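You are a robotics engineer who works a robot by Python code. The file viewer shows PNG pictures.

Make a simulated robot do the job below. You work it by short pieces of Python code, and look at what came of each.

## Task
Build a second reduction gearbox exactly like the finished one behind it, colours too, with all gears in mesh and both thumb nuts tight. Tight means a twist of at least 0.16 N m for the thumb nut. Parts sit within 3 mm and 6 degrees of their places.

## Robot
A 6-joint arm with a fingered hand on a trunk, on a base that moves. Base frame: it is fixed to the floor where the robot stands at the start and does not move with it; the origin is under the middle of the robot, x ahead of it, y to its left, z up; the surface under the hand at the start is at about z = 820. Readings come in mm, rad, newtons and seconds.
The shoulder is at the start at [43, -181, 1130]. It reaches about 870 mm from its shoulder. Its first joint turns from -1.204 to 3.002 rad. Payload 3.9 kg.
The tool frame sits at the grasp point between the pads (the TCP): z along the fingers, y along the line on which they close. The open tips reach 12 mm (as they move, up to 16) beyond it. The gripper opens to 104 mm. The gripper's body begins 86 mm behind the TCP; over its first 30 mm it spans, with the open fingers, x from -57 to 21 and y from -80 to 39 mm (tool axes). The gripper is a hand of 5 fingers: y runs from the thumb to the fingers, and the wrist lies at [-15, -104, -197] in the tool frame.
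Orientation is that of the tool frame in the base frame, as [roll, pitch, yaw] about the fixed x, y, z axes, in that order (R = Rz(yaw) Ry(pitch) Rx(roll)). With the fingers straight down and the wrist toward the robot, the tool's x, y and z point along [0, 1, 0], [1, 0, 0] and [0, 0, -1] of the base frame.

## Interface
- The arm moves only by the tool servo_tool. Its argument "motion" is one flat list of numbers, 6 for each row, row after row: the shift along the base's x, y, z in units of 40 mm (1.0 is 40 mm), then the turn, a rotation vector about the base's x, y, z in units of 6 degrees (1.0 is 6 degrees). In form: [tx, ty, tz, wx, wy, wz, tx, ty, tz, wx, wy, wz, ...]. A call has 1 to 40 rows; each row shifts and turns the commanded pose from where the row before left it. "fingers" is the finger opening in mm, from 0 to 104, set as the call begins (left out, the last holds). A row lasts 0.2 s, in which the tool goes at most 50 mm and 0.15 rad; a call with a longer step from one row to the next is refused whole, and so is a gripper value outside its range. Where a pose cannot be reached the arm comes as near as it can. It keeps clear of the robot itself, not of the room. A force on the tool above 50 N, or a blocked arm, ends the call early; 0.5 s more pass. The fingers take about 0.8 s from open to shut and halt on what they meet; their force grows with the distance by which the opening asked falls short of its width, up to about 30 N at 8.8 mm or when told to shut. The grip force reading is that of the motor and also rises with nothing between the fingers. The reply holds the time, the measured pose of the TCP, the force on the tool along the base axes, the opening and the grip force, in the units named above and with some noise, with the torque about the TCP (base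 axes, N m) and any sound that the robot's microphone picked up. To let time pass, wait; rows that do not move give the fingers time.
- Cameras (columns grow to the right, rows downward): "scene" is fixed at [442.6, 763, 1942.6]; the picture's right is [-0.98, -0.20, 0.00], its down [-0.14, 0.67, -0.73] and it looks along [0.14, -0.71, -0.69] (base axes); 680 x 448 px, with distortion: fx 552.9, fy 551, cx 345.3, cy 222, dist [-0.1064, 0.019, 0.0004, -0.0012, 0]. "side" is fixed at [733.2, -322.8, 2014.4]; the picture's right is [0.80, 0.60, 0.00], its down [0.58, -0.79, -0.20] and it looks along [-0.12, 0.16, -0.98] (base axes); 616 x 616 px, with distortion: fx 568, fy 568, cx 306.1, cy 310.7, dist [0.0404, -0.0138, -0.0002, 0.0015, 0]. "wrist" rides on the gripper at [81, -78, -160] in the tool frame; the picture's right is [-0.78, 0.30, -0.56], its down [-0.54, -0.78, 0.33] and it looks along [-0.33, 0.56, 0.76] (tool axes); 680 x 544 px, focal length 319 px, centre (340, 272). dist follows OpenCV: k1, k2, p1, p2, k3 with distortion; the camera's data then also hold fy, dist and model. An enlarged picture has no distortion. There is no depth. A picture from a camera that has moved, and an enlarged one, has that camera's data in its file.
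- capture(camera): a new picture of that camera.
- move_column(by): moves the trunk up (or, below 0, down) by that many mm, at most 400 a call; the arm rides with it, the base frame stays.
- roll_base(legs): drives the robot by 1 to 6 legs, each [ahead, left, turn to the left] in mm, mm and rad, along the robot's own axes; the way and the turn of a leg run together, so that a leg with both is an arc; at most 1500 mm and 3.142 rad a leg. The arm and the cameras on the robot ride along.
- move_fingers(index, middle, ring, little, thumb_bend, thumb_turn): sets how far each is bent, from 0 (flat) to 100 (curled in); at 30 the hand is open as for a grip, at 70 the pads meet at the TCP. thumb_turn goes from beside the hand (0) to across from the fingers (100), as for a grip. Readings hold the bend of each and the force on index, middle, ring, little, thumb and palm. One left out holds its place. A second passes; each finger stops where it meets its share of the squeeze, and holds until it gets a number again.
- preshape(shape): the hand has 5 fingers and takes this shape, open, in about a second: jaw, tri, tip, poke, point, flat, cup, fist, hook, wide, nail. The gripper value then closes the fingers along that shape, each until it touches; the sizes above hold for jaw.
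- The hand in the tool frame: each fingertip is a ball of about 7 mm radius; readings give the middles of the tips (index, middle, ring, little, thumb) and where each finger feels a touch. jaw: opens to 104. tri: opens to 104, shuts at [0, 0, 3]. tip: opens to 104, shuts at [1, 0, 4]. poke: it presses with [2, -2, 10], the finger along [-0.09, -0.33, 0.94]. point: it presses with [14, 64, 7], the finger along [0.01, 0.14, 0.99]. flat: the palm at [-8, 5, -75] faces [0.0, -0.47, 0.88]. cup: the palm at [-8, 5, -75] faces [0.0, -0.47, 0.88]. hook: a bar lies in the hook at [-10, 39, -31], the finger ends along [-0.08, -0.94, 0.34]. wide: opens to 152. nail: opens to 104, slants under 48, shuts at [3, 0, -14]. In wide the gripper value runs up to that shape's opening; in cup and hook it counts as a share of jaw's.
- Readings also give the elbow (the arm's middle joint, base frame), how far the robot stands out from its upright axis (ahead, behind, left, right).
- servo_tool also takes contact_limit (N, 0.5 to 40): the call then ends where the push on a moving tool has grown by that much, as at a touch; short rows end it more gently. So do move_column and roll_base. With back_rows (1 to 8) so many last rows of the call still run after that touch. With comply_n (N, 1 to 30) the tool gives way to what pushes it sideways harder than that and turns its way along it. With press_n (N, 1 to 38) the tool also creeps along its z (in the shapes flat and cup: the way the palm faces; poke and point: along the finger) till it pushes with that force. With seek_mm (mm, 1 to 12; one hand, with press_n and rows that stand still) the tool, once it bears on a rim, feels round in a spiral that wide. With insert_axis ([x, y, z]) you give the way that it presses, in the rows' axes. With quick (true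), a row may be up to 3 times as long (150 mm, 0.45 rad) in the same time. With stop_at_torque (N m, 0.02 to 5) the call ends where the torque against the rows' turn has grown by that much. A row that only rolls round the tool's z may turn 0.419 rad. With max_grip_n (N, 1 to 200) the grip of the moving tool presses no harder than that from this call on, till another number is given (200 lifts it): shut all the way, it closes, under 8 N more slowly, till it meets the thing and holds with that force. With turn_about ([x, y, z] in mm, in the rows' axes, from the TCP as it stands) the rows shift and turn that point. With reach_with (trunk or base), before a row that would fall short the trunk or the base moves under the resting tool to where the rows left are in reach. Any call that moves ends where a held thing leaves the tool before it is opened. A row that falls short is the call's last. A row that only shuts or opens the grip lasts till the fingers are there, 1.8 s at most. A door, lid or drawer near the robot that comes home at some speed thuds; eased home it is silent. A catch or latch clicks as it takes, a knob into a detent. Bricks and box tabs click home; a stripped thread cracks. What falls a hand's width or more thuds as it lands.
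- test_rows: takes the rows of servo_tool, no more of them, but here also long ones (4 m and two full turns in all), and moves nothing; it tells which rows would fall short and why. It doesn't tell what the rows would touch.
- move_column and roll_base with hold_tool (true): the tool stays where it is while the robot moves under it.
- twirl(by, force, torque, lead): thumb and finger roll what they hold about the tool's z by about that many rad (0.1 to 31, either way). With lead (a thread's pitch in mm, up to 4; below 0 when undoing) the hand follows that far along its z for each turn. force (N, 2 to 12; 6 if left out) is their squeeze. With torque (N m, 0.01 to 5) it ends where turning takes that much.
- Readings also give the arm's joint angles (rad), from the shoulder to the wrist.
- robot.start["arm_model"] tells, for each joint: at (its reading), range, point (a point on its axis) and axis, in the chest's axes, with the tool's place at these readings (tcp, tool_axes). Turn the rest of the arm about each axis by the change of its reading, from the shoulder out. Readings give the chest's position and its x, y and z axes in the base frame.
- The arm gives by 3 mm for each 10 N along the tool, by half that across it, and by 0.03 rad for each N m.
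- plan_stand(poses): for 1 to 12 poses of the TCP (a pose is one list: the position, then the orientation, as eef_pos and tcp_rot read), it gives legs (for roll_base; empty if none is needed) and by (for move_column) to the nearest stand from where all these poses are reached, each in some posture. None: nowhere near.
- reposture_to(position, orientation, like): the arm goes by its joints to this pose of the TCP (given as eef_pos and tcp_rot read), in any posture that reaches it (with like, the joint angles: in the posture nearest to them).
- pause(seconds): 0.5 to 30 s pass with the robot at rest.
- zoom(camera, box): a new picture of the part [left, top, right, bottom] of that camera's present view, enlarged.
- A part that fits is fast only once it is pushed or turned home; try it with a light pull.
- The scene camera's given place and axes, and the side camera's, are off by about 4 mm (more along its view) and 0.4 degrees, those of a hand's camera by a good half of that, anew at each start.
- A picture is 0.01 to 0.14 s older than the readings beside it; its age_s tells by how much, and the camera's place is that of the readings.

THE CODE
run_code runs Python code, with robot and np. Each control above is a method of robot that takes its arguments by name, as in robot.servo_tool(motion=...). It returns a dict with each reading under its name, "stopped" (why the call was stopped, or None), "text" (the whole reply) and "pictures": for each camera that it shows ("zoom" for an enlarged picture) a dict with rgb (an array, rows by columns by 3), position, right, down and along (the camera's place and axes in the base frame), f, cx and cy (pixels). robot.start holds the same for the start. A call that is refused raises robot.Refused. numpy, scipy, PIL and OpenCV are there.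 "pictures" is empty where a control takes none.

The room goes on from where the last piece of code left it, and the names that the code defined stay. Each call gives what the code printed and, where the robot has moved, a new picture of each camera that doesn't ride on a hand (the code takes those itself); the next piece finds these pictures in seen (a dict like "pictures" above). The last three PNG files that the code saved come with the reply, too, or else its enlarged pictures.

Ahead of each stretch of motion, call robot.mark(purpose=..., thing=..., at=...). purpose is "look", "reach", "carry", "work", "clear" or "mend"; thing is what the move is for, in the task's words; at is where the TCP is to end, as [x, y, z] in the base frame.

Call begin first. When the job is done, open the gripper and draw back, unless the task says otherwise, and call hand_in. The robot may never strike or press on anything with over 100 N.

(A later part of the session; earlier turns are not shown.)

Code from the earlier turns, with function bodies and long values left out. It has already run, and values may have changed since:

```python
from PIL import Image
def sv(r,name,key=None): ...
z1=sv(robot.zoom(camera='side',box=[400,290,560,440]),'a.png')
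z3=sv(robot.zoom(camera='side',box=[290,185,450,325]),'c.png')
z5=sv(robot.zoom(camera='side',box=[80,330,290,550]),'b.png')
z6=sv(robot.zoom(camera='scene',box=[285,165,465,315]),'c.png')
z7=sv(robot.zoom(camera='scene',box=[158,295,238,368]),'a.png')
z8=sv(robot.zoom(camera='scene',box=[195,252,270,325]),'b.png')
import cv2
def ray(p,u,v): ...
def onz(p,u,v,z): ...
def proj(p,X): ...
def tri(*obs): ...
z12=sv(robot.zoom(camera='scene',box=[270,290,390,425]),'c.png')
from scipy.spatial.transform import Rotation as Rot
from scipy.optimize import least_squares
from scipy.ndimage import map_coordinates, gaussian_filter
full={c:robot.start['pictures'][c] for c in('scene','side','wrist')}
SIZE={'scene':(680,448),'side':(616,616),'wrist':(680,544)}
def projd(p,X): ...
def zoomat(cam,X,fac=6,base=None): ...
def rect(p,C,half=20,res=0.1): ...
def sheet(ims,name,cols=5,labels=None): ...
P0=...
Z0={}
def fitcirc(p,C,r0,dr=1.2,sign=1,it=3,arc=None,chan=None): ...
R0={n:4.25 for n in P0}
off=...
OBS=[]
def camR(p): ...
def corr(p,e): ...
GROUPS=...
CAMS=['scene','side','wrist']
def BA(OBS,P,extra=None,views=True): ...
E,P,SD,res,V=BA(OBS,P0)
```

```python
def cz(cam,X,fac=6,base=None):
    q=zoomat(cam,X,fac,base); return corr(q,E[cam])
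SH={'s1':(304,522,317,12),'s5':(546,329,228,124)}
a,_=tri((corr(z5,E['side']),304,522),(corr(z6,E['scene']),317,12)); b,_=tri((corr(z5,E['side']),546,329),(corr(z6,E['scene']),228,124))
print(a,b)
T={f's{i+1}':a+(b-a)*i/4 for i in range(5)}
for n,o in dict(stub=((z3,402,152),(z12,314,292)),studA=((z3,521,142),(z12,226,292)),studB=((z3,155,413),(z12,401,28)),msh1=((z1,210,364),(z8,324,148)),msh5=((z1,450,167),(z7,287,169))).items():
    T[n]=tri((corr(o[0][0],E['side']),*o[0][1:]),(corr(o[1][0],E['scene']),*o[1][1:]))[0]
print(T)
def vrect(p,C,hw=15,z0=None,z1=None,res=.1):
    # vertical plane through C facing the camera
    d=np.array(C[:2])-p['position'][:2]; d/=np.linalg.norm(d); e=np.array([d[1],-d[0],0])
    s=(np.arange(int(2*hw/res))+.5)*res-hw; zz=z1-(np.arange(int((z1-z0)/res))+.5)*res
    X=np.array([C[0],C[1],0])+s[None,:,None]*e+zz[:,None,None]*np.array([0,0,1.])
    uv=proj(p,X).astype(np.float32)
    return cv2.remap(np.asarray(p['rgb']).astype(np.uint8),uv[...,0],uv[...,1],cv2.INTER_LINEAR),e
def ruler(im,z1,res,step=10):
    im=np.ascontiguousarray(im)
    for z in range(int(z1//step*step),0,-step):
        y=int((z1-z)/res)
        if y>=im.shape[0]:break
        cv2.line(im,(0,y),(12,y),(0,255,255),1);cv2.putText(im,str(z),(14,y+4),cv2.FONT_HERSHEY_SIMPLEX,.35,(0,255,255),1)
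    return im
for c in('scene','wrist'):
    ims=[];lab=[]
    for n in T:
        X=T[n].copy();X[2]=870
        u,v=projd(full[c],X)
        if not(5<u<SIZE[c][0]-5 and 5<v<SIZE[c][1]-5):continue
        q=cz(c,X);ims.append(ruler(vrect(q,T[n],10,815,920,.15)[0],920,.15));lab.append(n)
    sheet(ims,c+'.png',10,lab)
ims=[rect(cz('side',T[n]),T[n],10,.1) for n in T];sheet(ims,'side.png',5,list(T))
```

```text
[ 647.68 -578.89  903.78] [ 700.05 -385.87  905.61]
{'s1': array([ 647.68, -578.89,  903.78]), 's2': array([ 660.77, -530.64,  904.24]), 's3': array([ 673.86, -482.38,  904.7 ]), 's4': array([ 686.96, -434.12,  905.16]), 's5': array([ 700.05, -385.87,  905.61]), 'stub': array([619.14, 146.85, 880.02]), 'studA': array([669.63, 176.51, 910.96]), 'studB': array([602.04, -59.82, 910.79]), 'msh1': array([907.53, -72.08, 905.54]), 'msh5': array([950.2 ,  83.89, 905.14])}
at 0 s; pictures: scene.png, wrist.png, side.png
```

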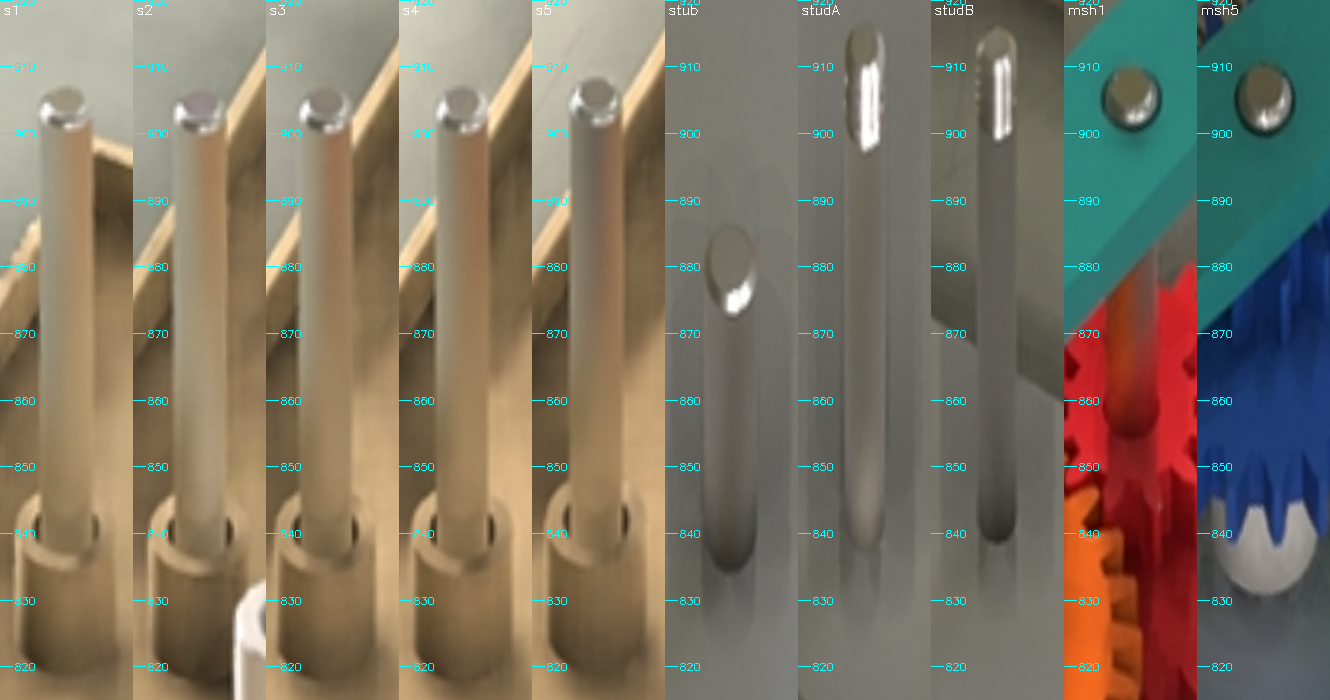

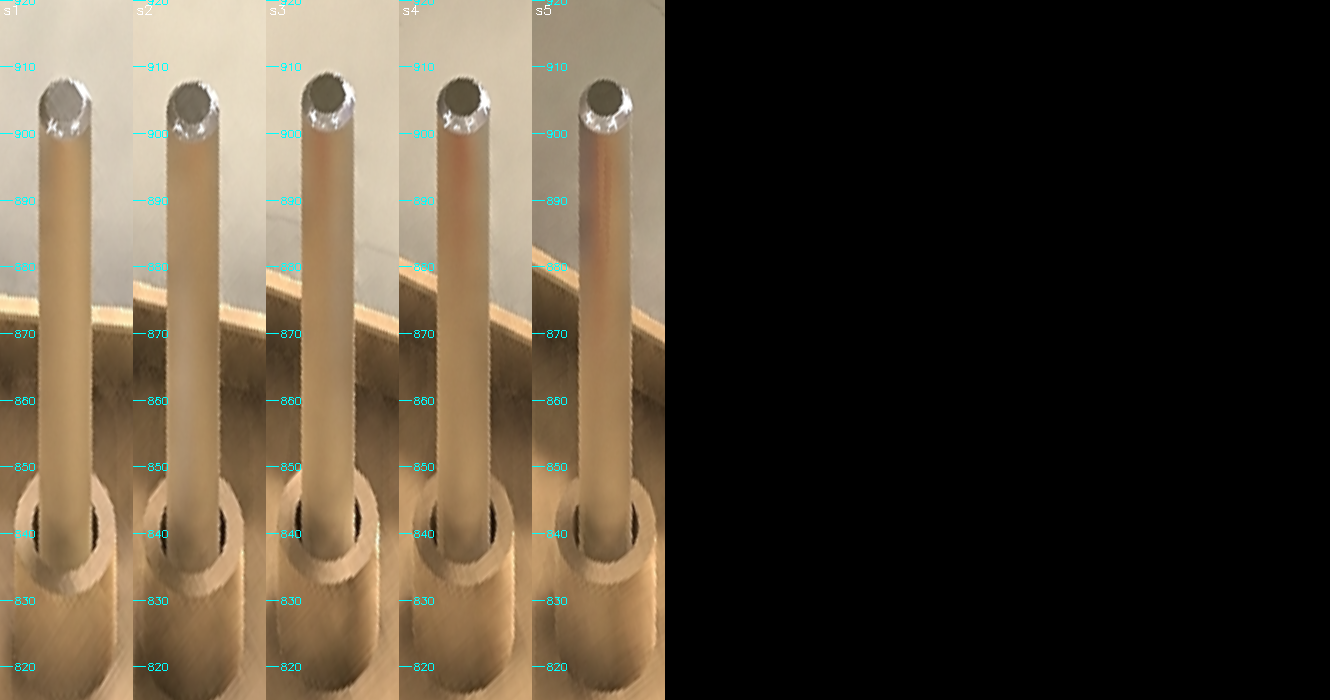

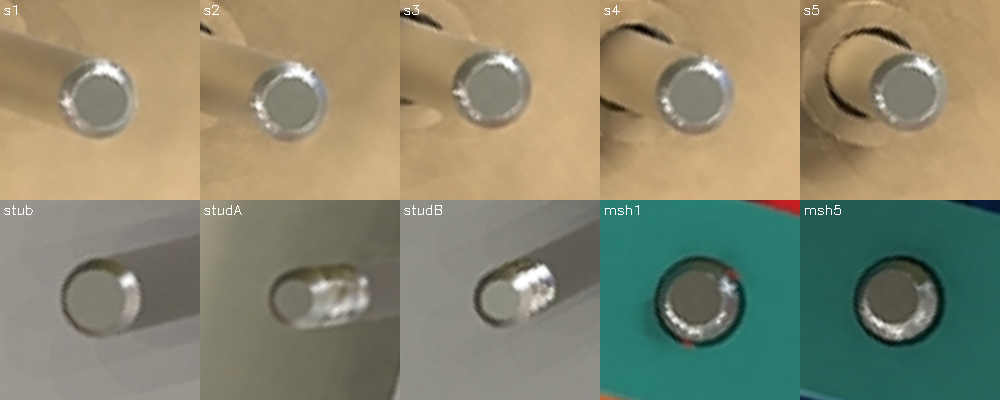

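```python
def Rtool(yaw): return Rot.from_euler('xyz',[np.pi,0,np.radians(yaw)])
S={'last':robot.start}
def pose(r=None):
    r=r or S['last']; return np.array(r['eef_pos'],float),Rot.from_euler('xyz',r['tcp_rot'])
def row(p0,R0,p1,R1): return np.r_[(np.array(p1)-p0)/40,np.degrees((R1*R0.inv()).as_rotvec())/6]
def test(ways):
    p,R=pose();rows=[]
    for q,yaw in ways:
        R1=Rtool(yaw) if np.isscalar(yaw) else yaw;rows.append(row(p,R,q,R1));p=np.array(q,float);R=R1
    return robot.test_rows(motion=[float(v) for v in np.ravel(rows)])
Y=74.1
ways=[]
for n,X in [('s1',T['s1']),('h1',P['h1']),('red',P['red']),('studA',T['studA']),('purple',P['purple']),('h5',P['h5']),('sp1',P['sp1']),('sp2',P['sp2']),('br',(P['br0']+P['br6'])/2),('post1',P['post1'])]:
    ways+=[([X[0],X[1],1000],Y),([X[0],X[1],832],Y),([X[0],X[1],1000],Y)]
print(test(ways)['text'])
print(robot.plan_stand(poses=[[*map(float,w[0]),3.1416,0,float(np.radians(Y))] for w in ways[1::3]])['text'])
```

```text
Traceback (most recent call last):
  File "code10", line 16, in <module>
    print(test(ways)['text'])
          ~~~~^^^^^^
  File "code10", line 11, in test
    return robot.test_rows(motion=[float(v) for v in np.ravel(rows)])
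           ~~~~~~~~~~~~~~~^^^^^^^^^^^^^^^^^^^^^^^^^^^^^^^^^^^^^^^^^^^
Refused: row 13 goes too far
at 0 s; pictures: scene, side
```

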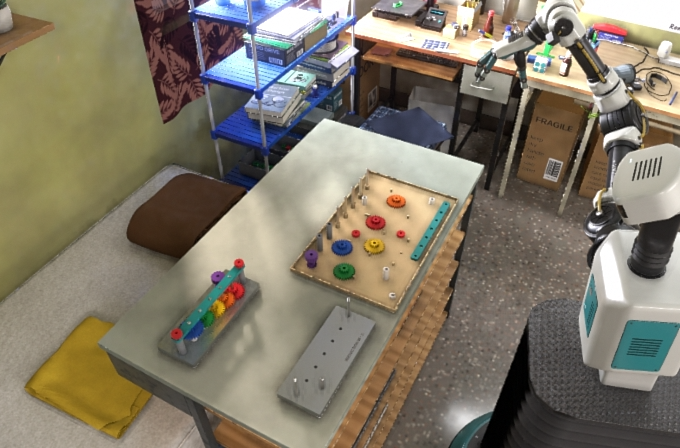

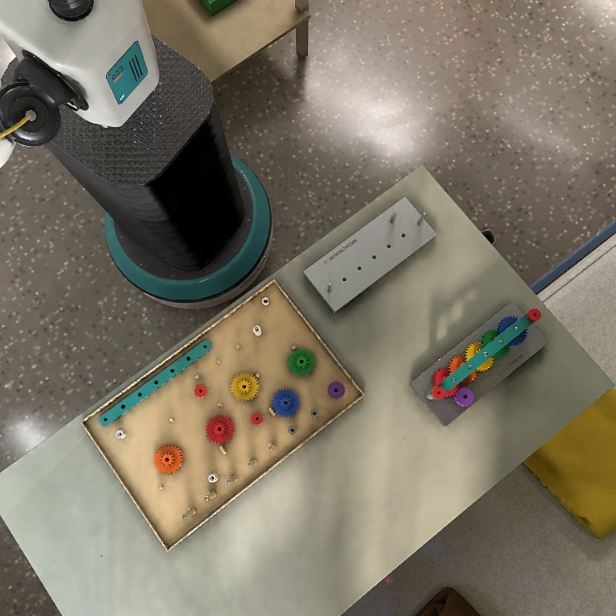

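```python
for i in range(0,30,6):
    print(i,test(ways[i:i+6])['text'])
print(robot.plan_stand(poses=[[*map(float,w[0]),3.1416,0,float(np.radians(Y))] for w in ways[1::3]])['text'])
```

```text
0 would fall short: row 1, 2, 3, 4, 5, 6 (row 1: joint 4 at its end (1 is at the shoulder); short by 41.0 mm and 0.017 rad; no clear posture reaches the last pose from here; it does with the base 0.0 mm ahead and 200.0 to the left; with reach_with the robot looks for a place from which the rows are in reach)
fingertips at the last pose, as now bent (base frame): [[715.0, 127.0, 998.0], [712.0, 111.0, 997.0], [707.0, 94.0, 1001.0], [701.0, 80.0, 1020.0], [601.0, 153.0, 999.0]]
6 would fall short: row 1, 4, 5, 6 (row 1: the arm can't take that pose from this posture; short by 358.0 mm and 0.244 rad; no clear posture reaches the last pose from here; it does with the base 0.0 mm ahead and 200.0 to the left and the trunk moved by 150.0; with reach_with the robot looks for a place from which the rows are in reach)
fingertips at the last pose, as now bent (base frame): [[727.0, 168.0, 998.0], [723.0, 151.0, 997.0], [719.0, 135.0, 1001.0], [713.0, 121.0, 1020.0], [613.0, 194.0, 999.0]]
12 would fall short: row 1, 2, 3, 4, 5, 6 (row 1: joint 2 at its end (1 is at the shoulder); short by 282.0 mm and 0.122 rad; another posture of the arm reaches the last pose; with reach_with the robot looks for a place from which the rows are in reach)
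fingertips at the last pose, as now bent (base frame): [[671.0, -28.0, 998.0], [667.0, -45.0, 997.0], [663.0, -61.0, 1001.0], [657.0, -75.0, 1020.0], [557.0, -2.0, 999.0]]
18 would fall short: row 1, 2, 3, 4, 5, 6 (row 1: the arm can't take that pose from this posture; short by 493.0 mm and 0.244 rad; the last pose is in reach with the trunk moved by 150.0 mm; with reach_with the robot looks for a place from which the rows are in reach)
fingertips at the last pose, as now bent (base frame): [[498.0, -558.0, 998.0], [494.0, -575.0, 997.0], [489.0, -591.0, 1001.0], [483.0, -605.0, 1020.0], [384.0, -532.0, 999.0]]
24 would fall short: row 1, 2, 3, 4, 5, 6 (row 1: joint 5 at its end (1 is at the shoulder); short by 291.0 mm and 0.262 rad; another posture of the arm reaches the last pose; with reach_with the robot looks for a place from which the rows are in reach)
fingertips at the last pose, as now bent (base frame): [[787.0, -293.0, 998.0], [783.0, -310.0, 997.0], [778.0, -326.0, 1001.0], [772.0, -340.0, 1020.0], [672.0, -267.0, 999.0]]
legs: None
by: None
at 0 s; pictures: scene, side
```

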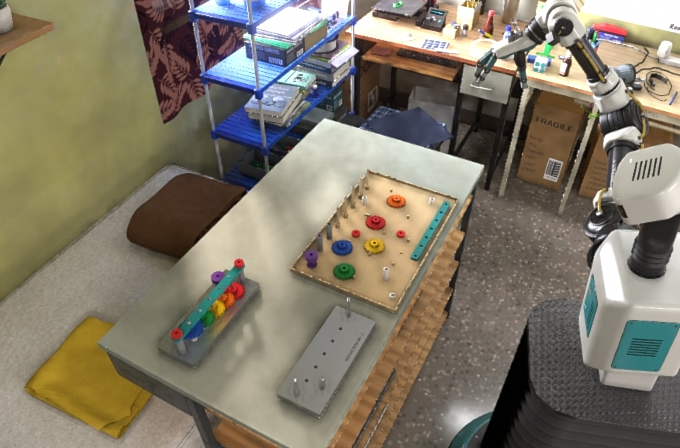

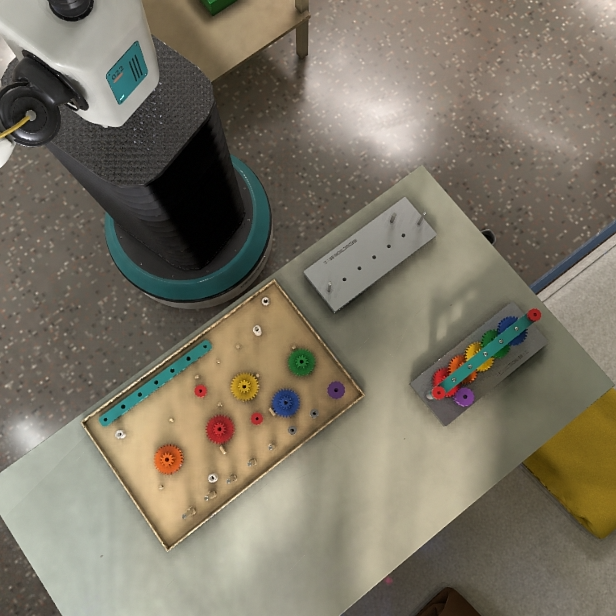

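```python
AM=robot.start['arm_model']; JI=[0,1,3,4,5,6]
Q0=np.array(AM['at'])[JI]; LIM=np.array(AM['range'])[JI]; JP=np.array(AM['point'])[JI]; JA=np.array(AM['axis'])[JI]; JA/=np.linalg.norm(JA,axis=1)[:,None]
TA=np.array(AM['tool_axes']).T; U,_,V_=np.linalg.svd(TA); TA=U@V_
def rodr(a,t):
    K=np.array([[0,-a[2],a[1]],[a[2],0,-a[0]],[-a[1],a[0],0]]); return np.eye(3)+np.sin(t)*K+(1-np.cos(t))*K@K
def fk(q,jac=False):
    R=np.eye(3);t=np.zeros(3);pts=[];ax=[]
    for i in range(6):
        pts.append(R@JP[i]+t);ax.append(R@JA[i])
        Ri=rodr(JA[i],q[i]-Q0[i]); t=t+R@(JP[i]-Ri@JP[i]); R=R@Ri
    p=R@np.array(AM['tcp'])+t
    if jac:
        pts=np.array(pts);ax=np.array(ax); return p,R@TA,np.vstack([np.cross(ax,p-pts).T,ax.T]),pts
    return p,R@TA
def chest(r):
    M=np.array(r['chest axes']).T;U,_,V_=np.linalg.svd(M);return np.array(r['chest position']),U@V_
def ik(p,R,ch,q0,n=40):
    pc=ch[1].T@(np.array(p)-ch[0]);Rc=ch[1].T@R;q=np.array(q0,float)
    for k in range(n):
        a,b,J,pts=fk(q,True); e=np.r_[(pc-a)/300,Rot.from_matrix(Rc@b.T).as_rotvec()]
        if np.linalg.norm(e)<1e-4:return q,True,pts@ch[1].T+ch[0]
        J=J.copy();J[:3]/=300; dq=np.linalg.solve(J.T@J+1e-4*np.eye(6),J.T@e); dq*=min(1,.4/abs(dq).max()); q+=dq
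    return q,False,pts@ch[1].T+ch[0]
ch0=chest(robot.start);a,b=fk(Q0);print(ch0[1]@a+ch0[0],ch0[1]@b)
# table edge from the side camera
sc=corr(full['side'],E['side'])
def undist(p,u,v):
    K=np.array([[p['f'],0,p['cx']],[0,p.get('fy',p['f']),p['cy']],[0,0,1]]);x=cv2.undistortPoints(np.array([[[u,v]]],float),K,np.array(p['dist']))[0,0];return p['cx']+p['f']*x[0],p['cy']+p['f']*x[1]
for uv in[(421,166),(0,472),(616,385)]:print(onz(sc,*undist(sc,*uv),821))
for n,X in [('s1',T['s1']),('h1',P['h1']),('red',P['red']),('studA',T['studA']),('purple',P['purple']),('h5',P['h5']),('sp1',P['sp1']),('sp2',P['sp2'])]:
    q,ok,pts=ik(X,Rtool(Y).as_matrix(),ch0,Q0,100);print(n,q,ok,pts[2],pts[4])
print(LIM)
sv(robot.zoom(camera='scene',box=[330,130,680,448]),'a.png');sv(robot.zoom(camera='side',box=[0,0,400,400]),'b.png');
```

```text
[ 303.92 -575.69 1244.09] [[-0.  1.  0.]
 [ 1.  0. -0.]
 [-0.  0. -1.]]
[595.27 301.29 821.  ]
[ 293.13 -749.91  821.  ]
[1191.82  136.12  821.  ]
s1 [-1.2   2.57  0.48  3.24 -0.68 -0.38] True [ 319.09 -361.11 1168.19] [ 543.19 -564.73 1101.1 ]
h1 [-1.21  3.66  0.62 -0.51  0.75  4.25] True [ 330.    -18.46 1166.61] [ 553.62  149.73 1038.26]
red [ 0.68  0.48  1.56  0.31 -1.49  0.23] True [ 223.29 -332.9   896.03] [ 490.17 -408.71 1039.98]
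studA [-1.28  3.85  0.45  2.61 -0.94  1.26] True [ 294.58   35.21 1141.45] [ 565.05  190.69 1108.2 ]
purple [-1.08  3.18  1.13  2.4  -0.26  0.99] True [ 361.71 -169.19 1221.46] [ 632.7  -207.58 1066.1 ]
h5 [ 0.74 -0.59  1.35 -0.77 -1.4   0.38] True [225.73   2.39 921.92] [ 509.29   -5.59 1038.23]
sp1 [ 0.46 -0.42  1.98 -0.57 -1.62  0.05] True [169.69 -44.66 854.78] [ 402.   -142.5  1030.93]
sp2 [ 0.08  1.22  1.92  1.06 -1.09  0.49] False [  74.09 -511.74 1128.6 ] [ 376.46 -486.22 1040.  ]
[[-1.15  2.97]
 [-0.4   2.57]
 [ 0.03  2.51]
 [-2.86  2.86]
 [-2.01  2.01]
 [-3.    3.  ]]
at 0 s; pictures: a.png, b.png
```

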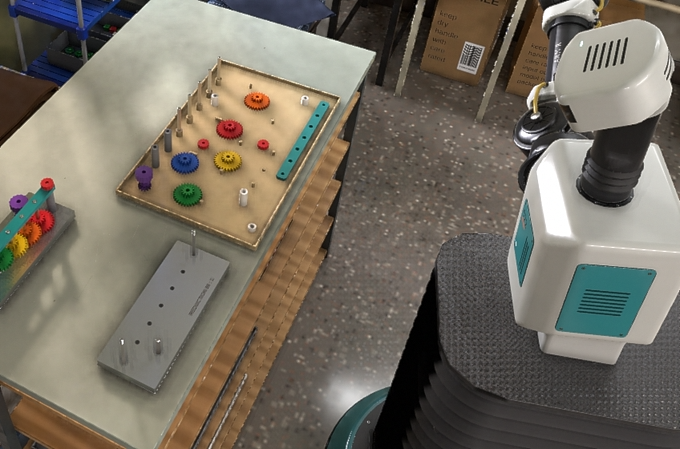

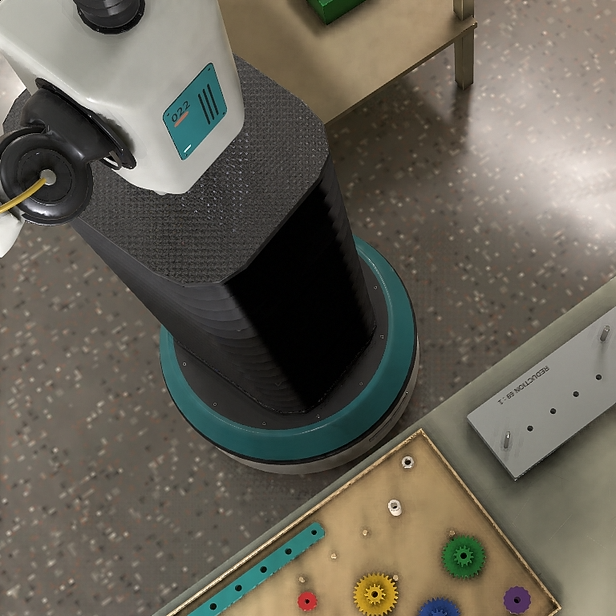

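```python
import time
KK=[np.array([[0,-a[2],a[1]],[a[2],0,-a[0]],[-a[1],a[0],0]]) for a in JA]
def fkb(q):
    n=len(q);R=np.tile(np.eye(3),(n,1,1));t=np.zeros((n,3));pts=[];ax=[]
    for i in range(6):
        pts.append(R@JP[i]+t);ax.append(R@JA[i]);d=q[:,i]-Q0[i]
        Ri=np.eye(3)+np.sin(d)[:,None,None]*KK[i]+(1-np.cos(d))[:,None,None]*(KK[i]@KK[i])
        t=t+np.einsum('nij,nj->ni',R,JP[i]-Ri@JP[i]);R=R@Ri
    p=R@np.array(AM['tcp'])+t;pts=np.stack(pts,1);ax=np.stack(ax,1)
    J=np.concatenate([np.cross(ax,p[:,None]-pts)/300,ax],2).transpose(0,2,1)
    return p,R@TA,J,pts
def ikb(pc,Rc,q0,n=25):
    q=np.array(np.broadcast_to(q0,(len(pc),6)))
    for k in range(n):
        a,b,J,pts=fkb(q);e=np.c_[(pc-a)/300,Rot.from_matrix(Rc@b.transpose(0,2,1)).as_rotvec()]
        Jt=J.transpose(0,2,1);dq=np.linalg.solve(Jt@J+1e-3*np.eye(6),(Jt@e[...,None]))[...,0]
        dq*=np.minimum(1,.3/(abs(dq).max(1)+1e-9))[:,None];q=np.clip(q+dq,LIM[:,0],LIM[:,1])
    return q,np.linalg.norm(e,axis=1),pts,np.linalg.svd(J,compute_uv=False)[:,-1]
WP=[]
for n,X,zs in [('s1',T['s1'],(890,960)),('s5',T['s5'],(890,)),('h1',P['h1'],(850,1000)),('studA',T['studA'],(890,980)),('purple',P['purple'],(860,950)),('h5',P['h5'],(870,1000)),('sp1',P['sp1'],(832,930)),('sp2',P['sp2'],(832,930)),('br',(P['br0']+P['br6'])/2,(832,930)),('post1',P['post1'],(870,))]:
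    for z in zs:WP.append((n,[X[0],X[1],z],Y))
for n in('studA','studB'):
    for dy in(-25,25):WP.append((n,[*T[n][:2],912],Y+dy))
WX=np.array([w[1] for w in WP]);WR=np.array([Rtool(w[2]).as_matrix() for w in WP])
Un=np.array([np.cos(np.radians(-16)),np.sin(np.radians(-16)),0]);Vn=np.array([-Un[1],Un[0],0])
def evalst(sts):
    pcs=[];Rcs=[];chs=[]
    for u,v,h,dz in sts:
        Rz=Rot.from_euler('z',h,degrees=True).as_matrix();c=u*Un+v*Vn+Rz@ch0[0]+[0,0,dz];Rc=Rz@ch0[1]
        pcs.append((WX-c)@Rc);Rcs.append(Rc.T@WR);chs.append((c,Rc))
    q,e,pts,sm=ikb(np.concatenate(pcs),np.concatenate(Rcs),np.array([.5,.5,1.6,.3,-1.4,.2]))
    n=len(WP);q=q.reshape(-1,n,6);e=e.reshape(-1,n);sm=sm.reshape(-1,n);pts=pts.reshape(-1,n,6,3)
    el=np.array([pts[i,:,2]@chs[i][1].T+chs[i][0] for i in range(len(sts))])
    mg=np.minimum(q-LIM[:,0],LIM[:,1]-q).min(2)
    return q,e,sm,mg,el
t=time.time()
sts=[(u,v,h,dz) for u in(60,100,140) for v in(-50,0,50,100,150,200) for h in(-16,0,15,30,45,60) for dz in(0,75,150,210)]
q,e,sm,mg,el=evalst(sts);print(time.time()-t)
sc_=np.where(e.max(1)<2e-3,np.minimum(mg.min(1),sm.min(1)*1.5),-e.max(1))
for i in np.argsort(-sc_)[:25]:print(sts[i],round(sc_[i],2),'mg',mg[i].min().round(2),'sm',sm[i].min().round(2),'elz',el[i,:,2].min().round(),'elu',(el[i]@Un).max().round())
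print(onz(sc,*undist(sc,302,55),0),onz(sc,*undist(sc,309,15),450),onz(sc,*undist(sc,213,80),450))
```

```text
2.9873430728912354
(60, 200, 0, 210) -0.7 mg 0.0 sm 0.0 elz 1014.0 elu 399.0
(60, 0, 15, 210) -0.86 mg 0.0 sm 0.0 elz 1012.0 elu 378.0
(60, 150, 0, 210) -0.87 mg 0.0 sm 0.01 elz 1013.0 elu 407.0
(60, 200, 0, 150) -0.92 mg 0.0 sm 0.0 elz 959.0 elu 403.0
(60, -50, 15, 210) -0.93 mg 0.0 sm 0.0 elz 1018.0 elu 379.0
(60, 200, 15, 210) -0.96 mg 0.0 sm 0.0 elz 1011.0 elu 423.0
(60, 200, 0, 75) -0.97 mg 0.0 sm 0.0 elz 898.0 elu 427.0
(60, 200, 0, 0) -0.98 mg 0.0 sm 0.0 elz 851.0 elu 432.0
(60, -50, 15, 150) -1.0 mg 0.0 sm 0.0 elz 962.0 elu 393.0
(60, 150, 0, 150) -1.0 mg 0.0 sm 0.0 elz 953.0 elu 411.0
(100, 200, 0, 210) -1.0 mg 0.0 sm 0.0 elz 1009.0 elu 412.0
(60, 100, 0, 210) -1.01 mg 0.0 sm 0.01 elz 1009.0 elu 434.0
(60, 150, 15, 210) -1.05 mg 0.0 sm 0.01 elz 1008.0 elu 422.0
(60, 0, 15, 150) -1.05 mg 0.0 sm 0.0 elz 952.0 elu 394.0
(60, 150, 0, 0) -1.07 mg 0.0 sm 0.03 elz 809.0 elu 438.0
(60, 150, 0, 75) -1.08 mg 0.0 sm 0.01 elz 878.0 elu 438.0
(100, 0, 15, 210) -1.08 mg 0.0 sm 0.01 elz 1023.0 elu 429.0
(100, -50, 15, 210) -1.08 mg 0.0 sm 0.0 elz 1031.0 elu 411.0
(60, 50, 15, 210) -1.09 mg 0.0 sm 0.01 elz 1012.0 elu 393.0
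(60, 100, 15, 210) -1.1 mg 0.0 sm 0.0 elz 1011.0 elu 419.0
(100, 200, 15, 210) -1.12 mg 0.0 sm 0.02 elz 1010.0 elu 472.0
(60, 50, 0, 210) -1.12 mg 0.0 sm 0.01 elz 1017.0 elu 421.0
(60, 100, 0, 150) -1.14 mg 0.0 sm 0.01 elz 949.0 elu 418.0
(60, 50, 15, 150) -1.15 mg 0.0 sm 0.01 elz 950.0 elu 394.0
(100, -50, 15, 150) -1.16 mg 0.0 sm 0.0 elz 974.0 elu 435.0
[-145.87  837.55    0.  ] [-14.54 702.17 450.  ] [-115.14  348.11  450.  ]
at 0 s; pictures: none, as the robot has not moved
```

```python
def chs_(u,v,h,dz):
    Rz=Rot.from_euler('z',h,degrees=True).as_matrix();return u*Un+v*Vn+Rz@ch0[0]+[0,0,dz],Rz@ch0[1]
rng=np.random.default_rng(0)
def allsol(X,R,ch,n=60):
    q0=rng.uniform(LIM[:,0],LIM[:,1],(n,6))
    q,e,pts,sm=ikb(np.tile((np.array(X)-ch[0])@ch[1],(n,1)),np.tile(ch[1].T@R,(n,1,1)),q0,50)
    out=[]
    for i in np.where(e<2e-3)[0]:
        if not any(abs(q[i]-o[0]).max()<.1 for o in out):out.append((q[i],sm[i],ch[1]@pts[i,2]+ch[0]))
    return sorted(out,key=lambda o:o[0][0])
ch=chs_(100,100,0,150)
for n,X,y in WP[:19]:
    print(n,X[2])
    for o in allsol(X,Rtool(y).as_matrix(),ch):print('   ',o[0],round(o[1],2),o[2].round())
```

```text
s1 890
    [ 0.67  0.83  0.91  0.82 -0.99 -0.23] 0.17 [ 308. -356. 1103.]
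    [ 0.75  0.92  0.48 -2.02  0.87  2.44] 0.15 [ 308. -376. 1135.]
s1 960
    [-1.06  2.06  0.99  0.42  0.34  1.93] 0.14 [ 321. -405. 1310.]
    [ 0.66  0.91  1.09  0.84 -1.13 -0.12] 0.19 [ 295. -375. 1121.]
    [ 0.73  1.01  0.68 -2.06  1.02  2.61] 0.19 [ 290. -393. 1153.]
s5 890
    [ 0.52  0.51  1.43  0.36 -1.2   0.21] 0.38 [ 305. -275. 1025.]
h1 850
h1 1000
studA 890
studA 980
purple 860
    [ 0.57  0.08  1.39 -0.09 -1.22  0.27] 0.45 [ 336. -140.  996.]
purple 950
    [ 0.66  0.09  1.56 -0.07 -1.47  0.24] 0.47 [ 361. -144. 1012.]
h5 870
    [ 0.2  -0.2   1.99  2.81  1.42 -2.97] 0.35 [219. -47. 958.]
h5 1000
sp1 832
    [-0.13 -0.16  2.15 -0.28 -1.25  0.18] 0.34 [114. -59. 956.]
sp1 930
    [-0.93  2.43  2.45  0.06 -1.08  2.63] 0.25 [ 400. -327. 1377.]
    [ 0.03  0.68  2.37 -2.8   1.6  -2.45] 0.23 [ 173. -319. 1020.]
    [ 0.04 -0.22  2.37 -0.33 -1.61  0.05] 0.24 [167. -39. 956.]
sp2 832
sp2 930
br 832
br 930
post1 870
    [ 0.57  0.24  1.4   0.07 -1.22  0.24] 0.44 [ 331. -191. 1002.]
    [ 0.58  0.52  1.3  -2.76  1.15 -2.99] 0.39 [ 318. -277. 1034.]
studA 912
at 0 s; pictures: none, as the robot has not moved
```

```python
def reachmap(yaw,dz,z,xs,ys):
    ch=chs_(0,0,0,dz);G=np.array([[x,y,z] for x in xs for y in ys],float);R=Rtool(yaw).as_matrix();best=np.full(len(G),-1.)
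    for q0 in([.5,.5,1.6,.3,-1.4,.2],[.5,1.4,1.6,1.2,-1.4,.2],[.4,-.2,1.6,-.6,-1.4,.2]):
        q,e,pts,sm=ikb((G-ch[0])@ch[1],np.tile(ch[1].T@R,(len(G),1,1)),np.array(q0),25)
        mg=np.minimum(q-LIM[:,0],LIM[:,1]-q).min(1);ok=(e<2e-3)&(q[:,4]<0)&(q[:,0]>-.6)
        best=np.maximum(best,np.where(ok,np.minimum(mg,sm),-1))
    return best.reshape(len(xs),len(ys))
xs=np.arange(850,50,-25);ys=np.arange(400,-850,-25)
ims=[];lab=[]
for dz in(-100,0,100,200):
    for yaw in(30,60,90,120):
        a=reachmap(yaw,dz,840,xs,ys);b=reachmap(yaw,dz,970,xs,ys)
        im=np.stack([np.clip(a*900+60,0,255)*(a>0),np.clip(b*900+60,0,255)*(b>0),0*a],-1).astype(np.uint8)
        im=cv2.resize(im,None,fx=6,fy=6,interpolation=cv2.INTER_NEAREST)
        for x in(200,400,600,800):im[int((850-x)/25*6+3)]=(90,90,255)
        for y in(200,0,-200,-400,-600,-800):im[:,int((400-y)/25*6+3)]=(90,90,255) if y else (255,255,255)
        ims.append(im);lab.append(f'dz{dz} yaw{yaw}')
sheet(ims,'a.png',4,lab)
```

```text
at 0 s; pictures: a.png
```

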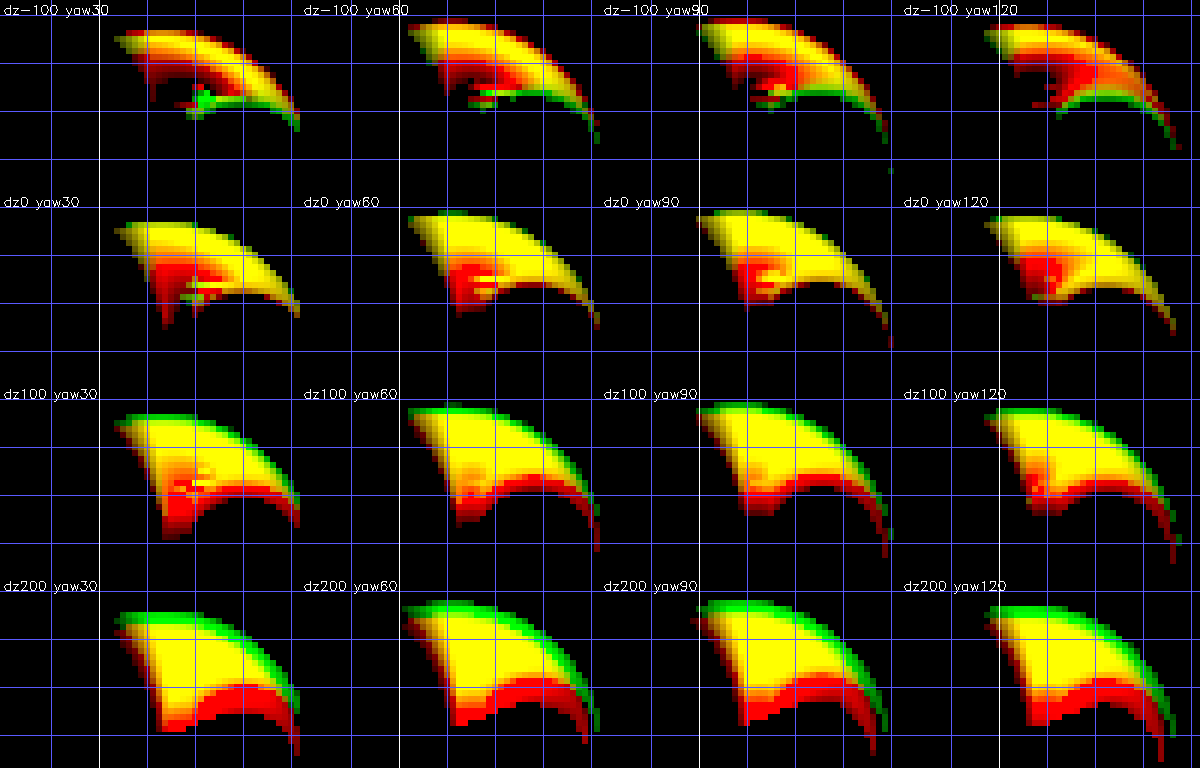

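```python
t=time.time()
xs=np.arange(150,826,25);ys=np.arange(-900,126,25);yaws=np.arange(0,151,15);zs=np.arange(620,1001,40)
TAB=np.zeros((len(zs),len(yaws),len(xs),len(ys)))
def reachmap2(yaw,z):
    ch=chs_(0,0,0,0);G=np.array([[x,y,z] for x in xs for y in ys],float);R=Rtool(yaw).as_matrix();best=np.full(len(G),-.2)
    pc=(G-ch[0])@ch[1];w=G+R@np.array([-15,-104,-197]);d=np.linalg.norm(w-[43,-181,1130],axis=1);idx=np.where((d<680)&(d>180))[0]
    for q0 in([.5,.3,1.6,.1,-1.4,.2],[.5,1.2,1.6,1.2,-1.4,.2]):
        q,e,pts,sm=ikb(pc[idx],np.tile(ch[1].T@R,(len(idx),1,1)),np.array(q0),16)
        mg=np.minimum(q-LIM[:,0],LIM[:,1]-q).min(1);ok=(e<3e-3)&(q[:,4]<0)&(q[:,0]>-.6)
        best[idx]=np.maximum(best[idx],np.where(ok,np.minimum(mg,sm),-.1));idx=idx[~ok]
        if len(idx)==0:break
    return best.reshape(len(xs),len(ys))
for i,z in enumerate(zs):
    for j,y in enumerate(yaws):TAB[i,j]=reachmap2(y,z)
print(time.time()-t)
from scipy.interpolate import RegularGridInterpolator as RGI
LUT=RGI((zs,yaws,xs,ys),TAB,bounds_error=False,fill_value=-.3)
PL={**{n:(T[n],(890,930)) for n in('s1','s2','s3','s4','s5')},**{n:(P[n],(835,900)) for n in('red','orange','yellow','green','blue','sp1','sp2','sp3','sp4','nut1','nut2','purple','post1','post2')},'br':((P['br0']+P['br6'])/2,(832,900)),
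 'h1':(P['h1'],(850,940)),'h5':(P['h5'],(860,940)),'studA':(T['studA'],(890,970))}
def cover(u,v,h,dz):
    Rz=Rot.from_euler('z',h,degrees=True).as_matrix();out={}
    pts=[];
    for n,(X,zz) in PL.items():
        x=Rz.T@(X-u*Un-v*Vn);yy=np.linspace(-30,30,7)+Y if n in('h1','h5','studA','br') else np.linspace(15,135,7)+h
        pts.append([[[z-dz,y-h,x[0],x[1]] for y in yy] for z in zz])
    return LUT(np.array(pts)).min(1).max(1)
res_=[]
for u in(60,100,140):
  for v in range(-100,351,25):
    for h in range(-30,61,10):
      for dz in(0,70,140,210):
        c=cover(u,v,h,dz);res_.append(((c>.06).sum()+c.min()+100*(c[-3:].min()>.1),(u,v,h,dz),c))
res_.sort(key=lambda a:-a[0])
for s_,st,c in res_[:15]:print(st,round(s_,2),[(n,round(x,2)) for n,x in zip(PL,c) if x<.1])
```

```text
34.19769501686096
(60, 150, 20, 210) 115.7 [('s1', np.float64(-0.1)), ('s2', np.float64(0.07)), ('red', np.float64(-0.02)), ('orange', np.float64(-0.1)), ('yellow', np.float64(0.05)), ('sp2', np.float64(-0.3)), ('sp4', np.float64(0.09)), ('nut2', np.float64(-0.07)), ('br', np.float64(-0.3))]
(60, 250, 10, 210) 113.8 [('s1', np.float64(-0.2)), ('s2', np.float64(-0.17)), ('s3', np.float64(-0.11)), ('s4', np.float64(0.04)), ('orange', np.float64(-0.05)), ('sp2', np.float64(-0.07)), ('sp3', np.float64(-0.14)), ('nut2', np.float64(0.02)), ('br', np.float64(-0.1))]
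(60, 275, 10, 210) 113.7 [('s1', np.float64(-0.3)), ('s2', np.float64(-0.2)), ('s3', np.float64(-0.14)), ('s4', np.float64(-0.05)), ('orange', np.float64(-0.09)), ('sp2', np.float64(-0.06)), ('sp3', np.float64(-0.19)), ('sp4', np.float64(0.06)), ('nut2', np.float64(-0.03)), ('br', np.float64(-0.1))]
(60, 175, 20, 210) 112.7 [('s1', np.float64(-0.11)), ('s2', np.float64(0.01)), ('red', np.float64(0.0)), ('orange', np.float64(-0.09)), ('yellow', np.float64(0.06)), ('sp2', np.float64(-0.3)), ('sp3', np.float64(0.06)), ('sp4', np.float64(-0.03)), ('nut1', np.float64(0.07)), ('nut2', np.float64(-0.05)), ('br', np.float64(-0.3))]
(60, 350, 0, 140) 111.8 [('s1', np.float64(-0.2)), ('s2', np.float64(-0.2)), ('s3', np.float64(-0.2)), ('s4', np.float64(-0.13)), ('s5', np.float64(-0.05)), ('red', np.float64(0.09)), ('orange', np.float64(-0.2)), ('sp2', np.float64(-0.11)), ('sp3', np.float64(-0.2)), ('sp4', np.float64(0.09)), ('nut2', np.float64(0.05)), ('post2', np.float64(-0.01)), ('br', np.float64(-0.02))]
(60, 0, 30, 210) 111.7 [('s1', np.float64(-0.09)), ('s2', np.float64(-0.04)), ('s3', np.float64(0.03)), ('s4', np.float64(0.03)), ('red', np.float64(0.01)), ('orange', np.float64(-0.1)), ('yellow', np.float64(-0.03)), ('sp2', np.float64(-0.3)), ('sp3', np.float64(-0.01)), ('nut2', np.float64(-0.1)), ('br', np.float64(-0.3))]
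(60, 25, 30, 210) 111.7 [('s1', np.float64(-0.1)), ('s2', np.float64(-0.06)), ('s3', np.float64(0.02)), ('s4', np.float64(0.02)), ('s5', np.float64(0.07)), ('red', np.float64(0.02)), ('orange', np.float64(-0.3)), ('yellow', np.float64(-0.08)), ('sp2', np.float64(-0.3)), ('sp3', np.float64(-0.06)), ('nut1', np.float64(0.08)), ('nut2', np.float64(-0.1)), ('br', np.float64(-0.3))]
(60, 200, 20, 210) 111.7 [('s1', np.float64(-0.16)), ('s2', np.float64(-0.1)), ('s3', np.float64(0.08)), ('red', np.float64(-0.04)), ('orange', np.float64(-0.08)), ('yellow', np.float64(0.06)), ('sp1', np.float64(0.04)), ('sp2', np.float64(-0.3)), ('sp3', np.float64(-0.04)), ('sp4', np.float64(-0.09)), ('nut1', np.float64(0.07)), ('nut2', np.float64(-0.06)), ('br', np.float64(-0.3))]
(60, 50, 30, 210) 110.7 [('s1', np.float64(-0.1)), ('s2', np.float64(-0.09)), ('s3', np.float64(-0.04)), ('s4', np.float64(0.03)), ('s5', np.float64(0.03)), ('red', np.float64(0.02)), ('orange', np.float64(-0.3)), ('yellow', np.float64(-0.08)), ('sp2', np.float64(-0.3)), ('sp3', np.float64(-0.07)), ('nut1', np.float64(0.07)), ('nut2', np.float64(-0.1)), ('br', np.float64(-0.3))]
(60, 275, 10, 140) 110.7 [('s1', np.float64(-0.3)), ('s2', np.float64(-0.15)), ('s3', np.float64(-0.04)), ('red', np.float64(-0.0)), ('orange', np.float64(-0.0)), ('yellow', np.float64(0.05)), ('sp1', np.float64(-0.07)), ('sp2', np.float64(-0.1)), ('sp3', np.float64(-0.11)), ('sp4', np.float64(-0.1)), ('nut2', np.float64(-0.03)), ('br', np.float64(-0.1))]
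(100, -100, 40, 210) 110.7 [('s1', np.float64(-0.1)), ('s2', np.float64(-0.07)), ('s3', np.float64(0.03)), ('s4', np.float64(0.03)), ('s5', np.float64(0.06)), ('red', np.float64(-0.1)), ('orange', np.float64(-0.3)), ('yellow', np.float64(-0.06)), ('sp2', np.float64(-0.3)), ('sp3', np.float64(-0.01)), ('nut1', np.float64(-0.07)), ('nut2', np.float64(-0.1)), ('br', np.float64(-0.3))]
(100, 300, 10, 210) 110.7 [('s1', np.float64(-0.3)), ('s2', np.float64(-0.16)), ('s3', np.float64(-0.07)), ('s4', np.float64(0.1)), ('red', np.float64(0.05)), ('orange', np.float64(-0.07)), ('yellow', np.float64(0.05)), ('sp1', np.float64(-0.08)), ('sp2', np.float64(-0.3)), ('sp3', np.float64(-0.13)), ('sp4', np.float64(-0.1)), ('nut2', np.float64(-0.06)), ('br', np.float64(-0.3))]
(100, 325, 10, 210) 110.7 [('s1', np.float64(-0.3)), ('s2', np.float64(-0.2)), ('s3', np.float64(-0.12)), ('s4', np.float64(-0.0)), ('red', np.float64(0.08)), ('orange', np.float64(-0.15)), ('yellow', np.float64(0.01)), ('sp1', np.float64(-0.1)), ('sp2', np.float64(-0.3)), ('sp3', np.float64(-0.19)), ('sp4', np.float64(-0.1)), ('nut2', np.float64(-0.1)), ('br', np.float64(-0.3))]
(100, 350, 10, 210) 110.7 [('s1', np.float64(-0.3)), ('s2', np.float64(-0.3)), ('s3', np.float64(-0.16)), ('s4', np.float64(-0.07)), ('red', np.float64(0.1)), ('orange', np.float64(-0.19)), ('yellow', np.float64(-0.02)), ('sp1', np.float64(-0.1)), ('sp2', np.float64(-0.3)), ('sp3', np.float64(-0.2)), ('sp4', np.float64(-0.09)), ('nut2', np.float64(-0.1)), ('br', np.float64(-0.3))]
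(60, 350, 0, 210) 109.8 [('s1', np.float64(-0.2)), ('s2', np.float64(-0.2)), ('s3', np.float64(-0.2)), ('s4', np.float64(-0.2)), ('s5', np.float64(-0.12)), ('red', np.float64(-0.08)), ('orange', np.float64(-0.2)), ('sp2', np.float64(-0.19)), ('sp3', np.float64(-0.2)), ('nut1', np.float64(-0.01)), ('post1', np.float64(-0.08)), ('post2', np.float64(-0.15)), ('br', np.float64(-0.01))]
at 0 s; pictures: none, as the robot has not moved
```

```python
res_=[]
for u in(-60,-30,0,30,60,90):
  for v in range(-100,351,25):
    for h in range(-20,51,10):
      for dz in(100,150,200):
        c=cover(u,v,h,dz);res_.append(((c>.1).sum()+c[-3:].min()+100*(c[-3:].min()>.12),(u,v,h,dz),c))
res_.sort(key=lambda a:-a[0])
for s_,st,c in res_[:15]:print(st,round(s_,2),c[-3:],[(n,round(float(x),2)) for n,x in zip(PL,c) if x<.1])
```

```text
(-30, -50, 30, 150) 117.23 [0.27 0.44 0.23] [('s1', 0.09), ('red', 0.07), ('orange', -0.07), ('sp2', -0.1), ('nut2', -0.09), ('br', -0.1)]
(0, -25, 30, 200) 117.22 [0.27 0.43 0.22] [('s1', 0.06), ('red', 0.06), ('orange', -0.08), ('sp2', -0.3), ('nut2', -0.1), ('br', -0.1)]
(0, -50, 30, 200) 117.19 [0.24 0.44 0.19] [('s1', 0.07), ('red', 0.09), ('orange', -0.05), ('sp2', -0.3), ('nut2', -0.1), ('br', -0.1)]
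(0, 75, 20, 200) 117.14 [0.2  0.41 0.14] [('s1', -0.1), ('s2', 0.0), ('orange', 0.01), ('sp2', -0.1), ('sp3', 0.03), ('br', -0.1)]
(30, -75, 30, 200) 117.13 [0.16 0.38 0.13] [('s1', 0.06), ('s2', 0.04), ('orange', -0.04), ('sp2', -0.3), ('nut2', -0.08), ('br', -0.1)]
(-30, 25, 20, 150) 117.13 [0.18 0.43 0.13] [('s1', -0.08), ('s2', 0.02), ('orange', 0.01), ('sp2', -0.06), ('nut2', 0.07), ('br', -0.1)]
(0, 75, 20, 150) 117.12 [0.19 0.38 0.12] [('s1', -0.05), ('red', 0.04), ('orange', -0.04), ('sp2', -0.1), ('nut2', -0.06), ('br', -0.1)]
(0, 25, 30, 200) 116.27 [0.33 0.42 0.27] [('s1', 0.04), ('s2', 0.05), ('red', -0.02), ('orange', -0.1), ('sp2', -0.3), ('nut2', -0.1), ('br', -0.3)]
(0, 0, 30, 200) 116.24 [0.3  0.44 0.24] [('s1', 0.07), ('s2', 0.07), ('red', 0.04), ('orange', -0.1), ('sp2', -0.3), ('nut2', -0.1), ('br', -0.1)]
(-30, -25, 30, 200) 116.21 [0.26 0.45 0.21] [('s1', 0.01), ('s2', 0.09), ('orange', -0.07), ('sp2', -0.3), ('sp3', 0.1), ('nut2', 0.01), ('br', -0.1)]
(-60, -50, 30, 100) 116.19 [0.27 0.41 0.19] [('s1', 0.03), ('s2', 0.09), ('red', 0.05), ('orange', -0.05), ('sp2', -0.1), ('nut2', -0.09), ('br', -0.1)]
(-30, 75, 20, 100) 116.18 [0.24 0.32 0.18] [('s1', -0.09), ('s2', 0.01), ('red', 0.05), ('orange', -0.06), ('sp2', -0.1), ('nut2', -0.04), ('br', -0.1)]
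(0, -75, 30, 150) 116.17 [0.21 0.43 0.17] [('s1', 0.05), ('s2', 0.01), ('orange', -0.03), ('sp2', -0.1), ('sp3', 0.05), ('nut2', -0.1), ('br', -0.1)]
(0, 100, 20, 150) 116.16 [0.23 0.36 0.16] [('s1', -0.08), ('s2', 0.05), ('red', -0.01), ('orange', -0.02), ('sp2', -0.1), ('nut2', -0.03), ('br', -0.1)]
(-30, 50, 20, 150) 116.15 [0.21 0.42 0.15] [('s1', -0.09), ('s2', -0.01), ('orange', 0.01), ('sp2', -0.07), ('sp3', 0.06), ('nut2', 0.07), ('br', -0.1)]
at 0 s; pictures: none, as the robot has not moved
```

```python
for dz in(150,200):
    print('dz',dz);hs=(-20,-10,0,10,20,25,30,35)
    C=np.array([cover(0,0,h,dz) for h in hs]);print('      ',hs)
    for i,n in enumerate(PL):print(f'{n:7s}',C[:,i])
def tabyaw(u,v,h,dz,names,yy):
    Rz=Rot.from_euler('z',h,degrees=True).as_matrix();print('yaw    ',yy)
    for n in names:
        X,zz=PL[n];x=Rz.T@(X-u*Un-v*Vn);print(f'{n:7s}',LUT(np.array([[[z-dz,y-h,x[0],x[1]] for y in yy] for z in zz])).min(0))
tabyaw(0,0,27,180,PL,[45,60,75,90,105,120,135])
```

```text
dz 150
       (-20, -10, 0, 10, 20, 25, 30, 35)
s1      [-0.2  -0.13 -0.08  0.1   0.14  0.1  -0.02 -0.1 ]
s2      [-0.2  -0.1   0.04  0.18  0.19  0.13 -0.03 -0.1 ]
s3      [-0.19 -0.08  0.15  0.23  0.23  0.17  0.01 -0.06]
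s4      [-0.18 -0.1   0.18  0.27  0.26  0.22  0.09  0.01]
s5      [-0.16  0.02  0.21  0.29  0.29  0.26  0.18  0.03]
red     [ 0.22  0.34  0.38  0.35  0.22  0.04 -0.02 -0.05]
orange  [ 0.21  0.3   0.33  0.27 -0.01 -0.04 -0.1  -0.3 ]
yellow  [ 0.26  0.39  0.45  0.4   0.3   0.16 -0.02 -0.1 ]
green   [0.04 0.23 0.37 0.45 0.42 0.36 0.32 0.21]
blue    [-0.02  0.17  0.31  0.37  0.37  0.33  0.25  0.08]
sp1     [-0.1   0.11  0.33  0.32  0.32  0.27  0.19  0.16]
sp2     [ 0.42  0.4   0.29  0.08 -0.02 -0.1  -0.3  -0.3 ]
sp3     [-0.14 -0.07  0.1   0.21  0.22  0.13  0.03 -0.1 ]
sp4     [ 0.05  0.31  0.39  0.38  0.3   0.21  0.17 -0.06]
nut1    [0.05 0.26 0.34 0.38 0.33 0.25 0.08 0.01]
nut2    [ 0.39  0.45  0.41  0.29 -0.04 -0.1  -0.1  -0.1 ]
purple  [-0.2  -0.12 -0.01  0.21  0.3   0.32  0.32  0.3 ]
post1   [-0.2  -0.13  0.02  0.21  0.29  0.3   0.28  0.24]
post2   [-0.17 -0.12  0.05  0.23  0.28  0.29  0.26  0.16]
br      [ 0.42  0.38  0.25 -0.09 -0.1  -0.1  -0.1  -0.3 ]
h1      [-0.3  -0.3  -0.3  -0.1   0.09  0.19  0.29  0.4 ]
h5      [-0.3  -0.1  -0.1   0.13  0.36  0.4   0.37  0.32]
studA   [-0.3  -0.3  -0.3  -0.1   0.04  0.14  0.23  0.34]
dz 200
       (-20, -10, 0, 10, 20, 25, 30, 35)
s1      [-0.2  -0.17 -0.1  -0.04  0.04  0.08  0.07 -0.06]
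s2      [-0.2  -0.13 -0.05  0.07  0.16  0.16  0.07 -0.06]
s3      [-0.19 -0.11 -0.01  0.16  0.21  0.2   0.12 -0.  ]
s4      [-0.18 -0.1   0.04  0.21  0.25  0.24  0.18  0.07]
s5      [-0.17 -0.11  0.08  0.23  0.27  0.26  0.23  0.11]
red     [ 0.09  0.26  0.33  0.36  0.29  0.18  0.04 -0.03]
orange  [ 0.02  0.21  0.29  0.29  0.11  0.01 -0.1  -0.3 ]
yellow  [0.23 0.36 0.43 0.42 0.36 0.27 0.12 0.02]
green   [-0.05  0.19  0.33  0.41  0.43  0.4   0.37  0.29]
blue    [-0.12  0.02  0.23  0.31  0.35  0.35  0.31  0.22]
sp1     [-0.1   0.14  0.4   0.37  0.39  0.35  0.31  0.26]
sp2     [ 0.37  0.4   0.34  0.07 -0.02 -0.1  -0.3  -0.3 ]
sp3     [-0.2  -0.15 -0.06  0.09  0.18  0.19  0.12 -0.08]
sp4     [0.08 0.32 0.43 0.42 0.37 0.34 0.26 0.14]
nut1    [-0.11  0.13  0.28  0.34  0.34  0.3   0.22  0.01]
nut2    [ 0.36  0.44  0.43  0.38  0.19 -0.07 -0.1  -0.1 ]
purple  [-0.2  -0.18 -0.1   0.07  0.22  0.26  0.28  0.29]
post1   [-0.2  -0.18 -0.11  0.04  0.21  0.24  0.26  0.26]
post2   [-0.2  -0.15 -0.07  0.04  0.21  0.24  0.25  0.24]
br      [ 0.45  0.43  0.33  0.09 -0.1  -0.1  -0.1  -0.3 ]
h1      [-0.3  -0.3  -0.3  -0.09  0.11  0.2   0.3   0.38]
h5      [-0.3  -0.1  -0.1   0.15  0.37  0.43  0.44  0.4 ]
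studA   [-0.3  -0.3  -0.3  -0.1   0.06  0.15  0.24  0.35]
yaw     [45, 60, 75, 90, 105, 120, 135]
s1      [ 0.08  0.05  0.02 -0.06 -0.15 -0.2  -0.2 ]
s2      [ 0.11  0.06  0.05  0.07 -0.07 -0.17 -0.2 ]
s3      [ 0.15  0.11  0.08  0.08  0.06 -0.05 -0.16]
s4      [ 0.2   0.17  0.13  0.12  0.12  0.05 -0.1 ]
s5      [ 0.25  0.23  0.2   0.18  0.16  0.12 -0.01]
red     [-0.04 -0.07 -0.1  -0.1  -0.09 -0.05  0.04]
orange  [-0.1  -0.1  -0.1  -0.1  -0.09 -0.02 -0.09]
yellow  [ 0.14  0.02 -0.04 -0.1  -0.1  -0.1  -0.07]
green   [0.38 0.37 0.34 0.31 0.28 0.26 0.25]
blue    [0.32 0.3  0.27 0.24 0.21 0.2  0.18]
sp1     [0.27 0.3  0.26 0.21 0.14 0.06 0.03]
sp2     [-0.3 -0.3 -0.3 -0.3 -0.3 -0.3 -0.3]
sp3     [ 0.12  0.06  0.04  0.05 -0.02 -0.11 -0.18]
sp4     [ 0.26  0.23  0.15  0.02 -0.05 -0.1  -0.1 ]
nut1    [0.24 0.18 0.08 0.06 0.06 0.1  0.14]
nut2    [-0.1 -0.1 -0.1 -0.1 -0.1 -0.1 -0.1]
purple  [0.24 0.28 0.3  0.29 0.25 0.18 0.06]
post1   [ 0.24  0.28  0.28  0.25  0.2   0.12 -0.02]
post2   [ 0.25  0.27  0.26  0.23  0.18  0.08 -0.1 ]
br      [-0.1 -0.1 -0.1 -0.1 -0.1 -0.1 -0.1]
h1      [0.09 0.14 0.16 0.19 0.24 0.3  0.35]
h5      [0.3  0.35 0.4  0.42 0.4  0.39 0.38]
studA   [-0.03  0.11  0.12  0.14  0.18  0.24  0.29]
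at 0 s; pictures: none, as the robot has not moved
```

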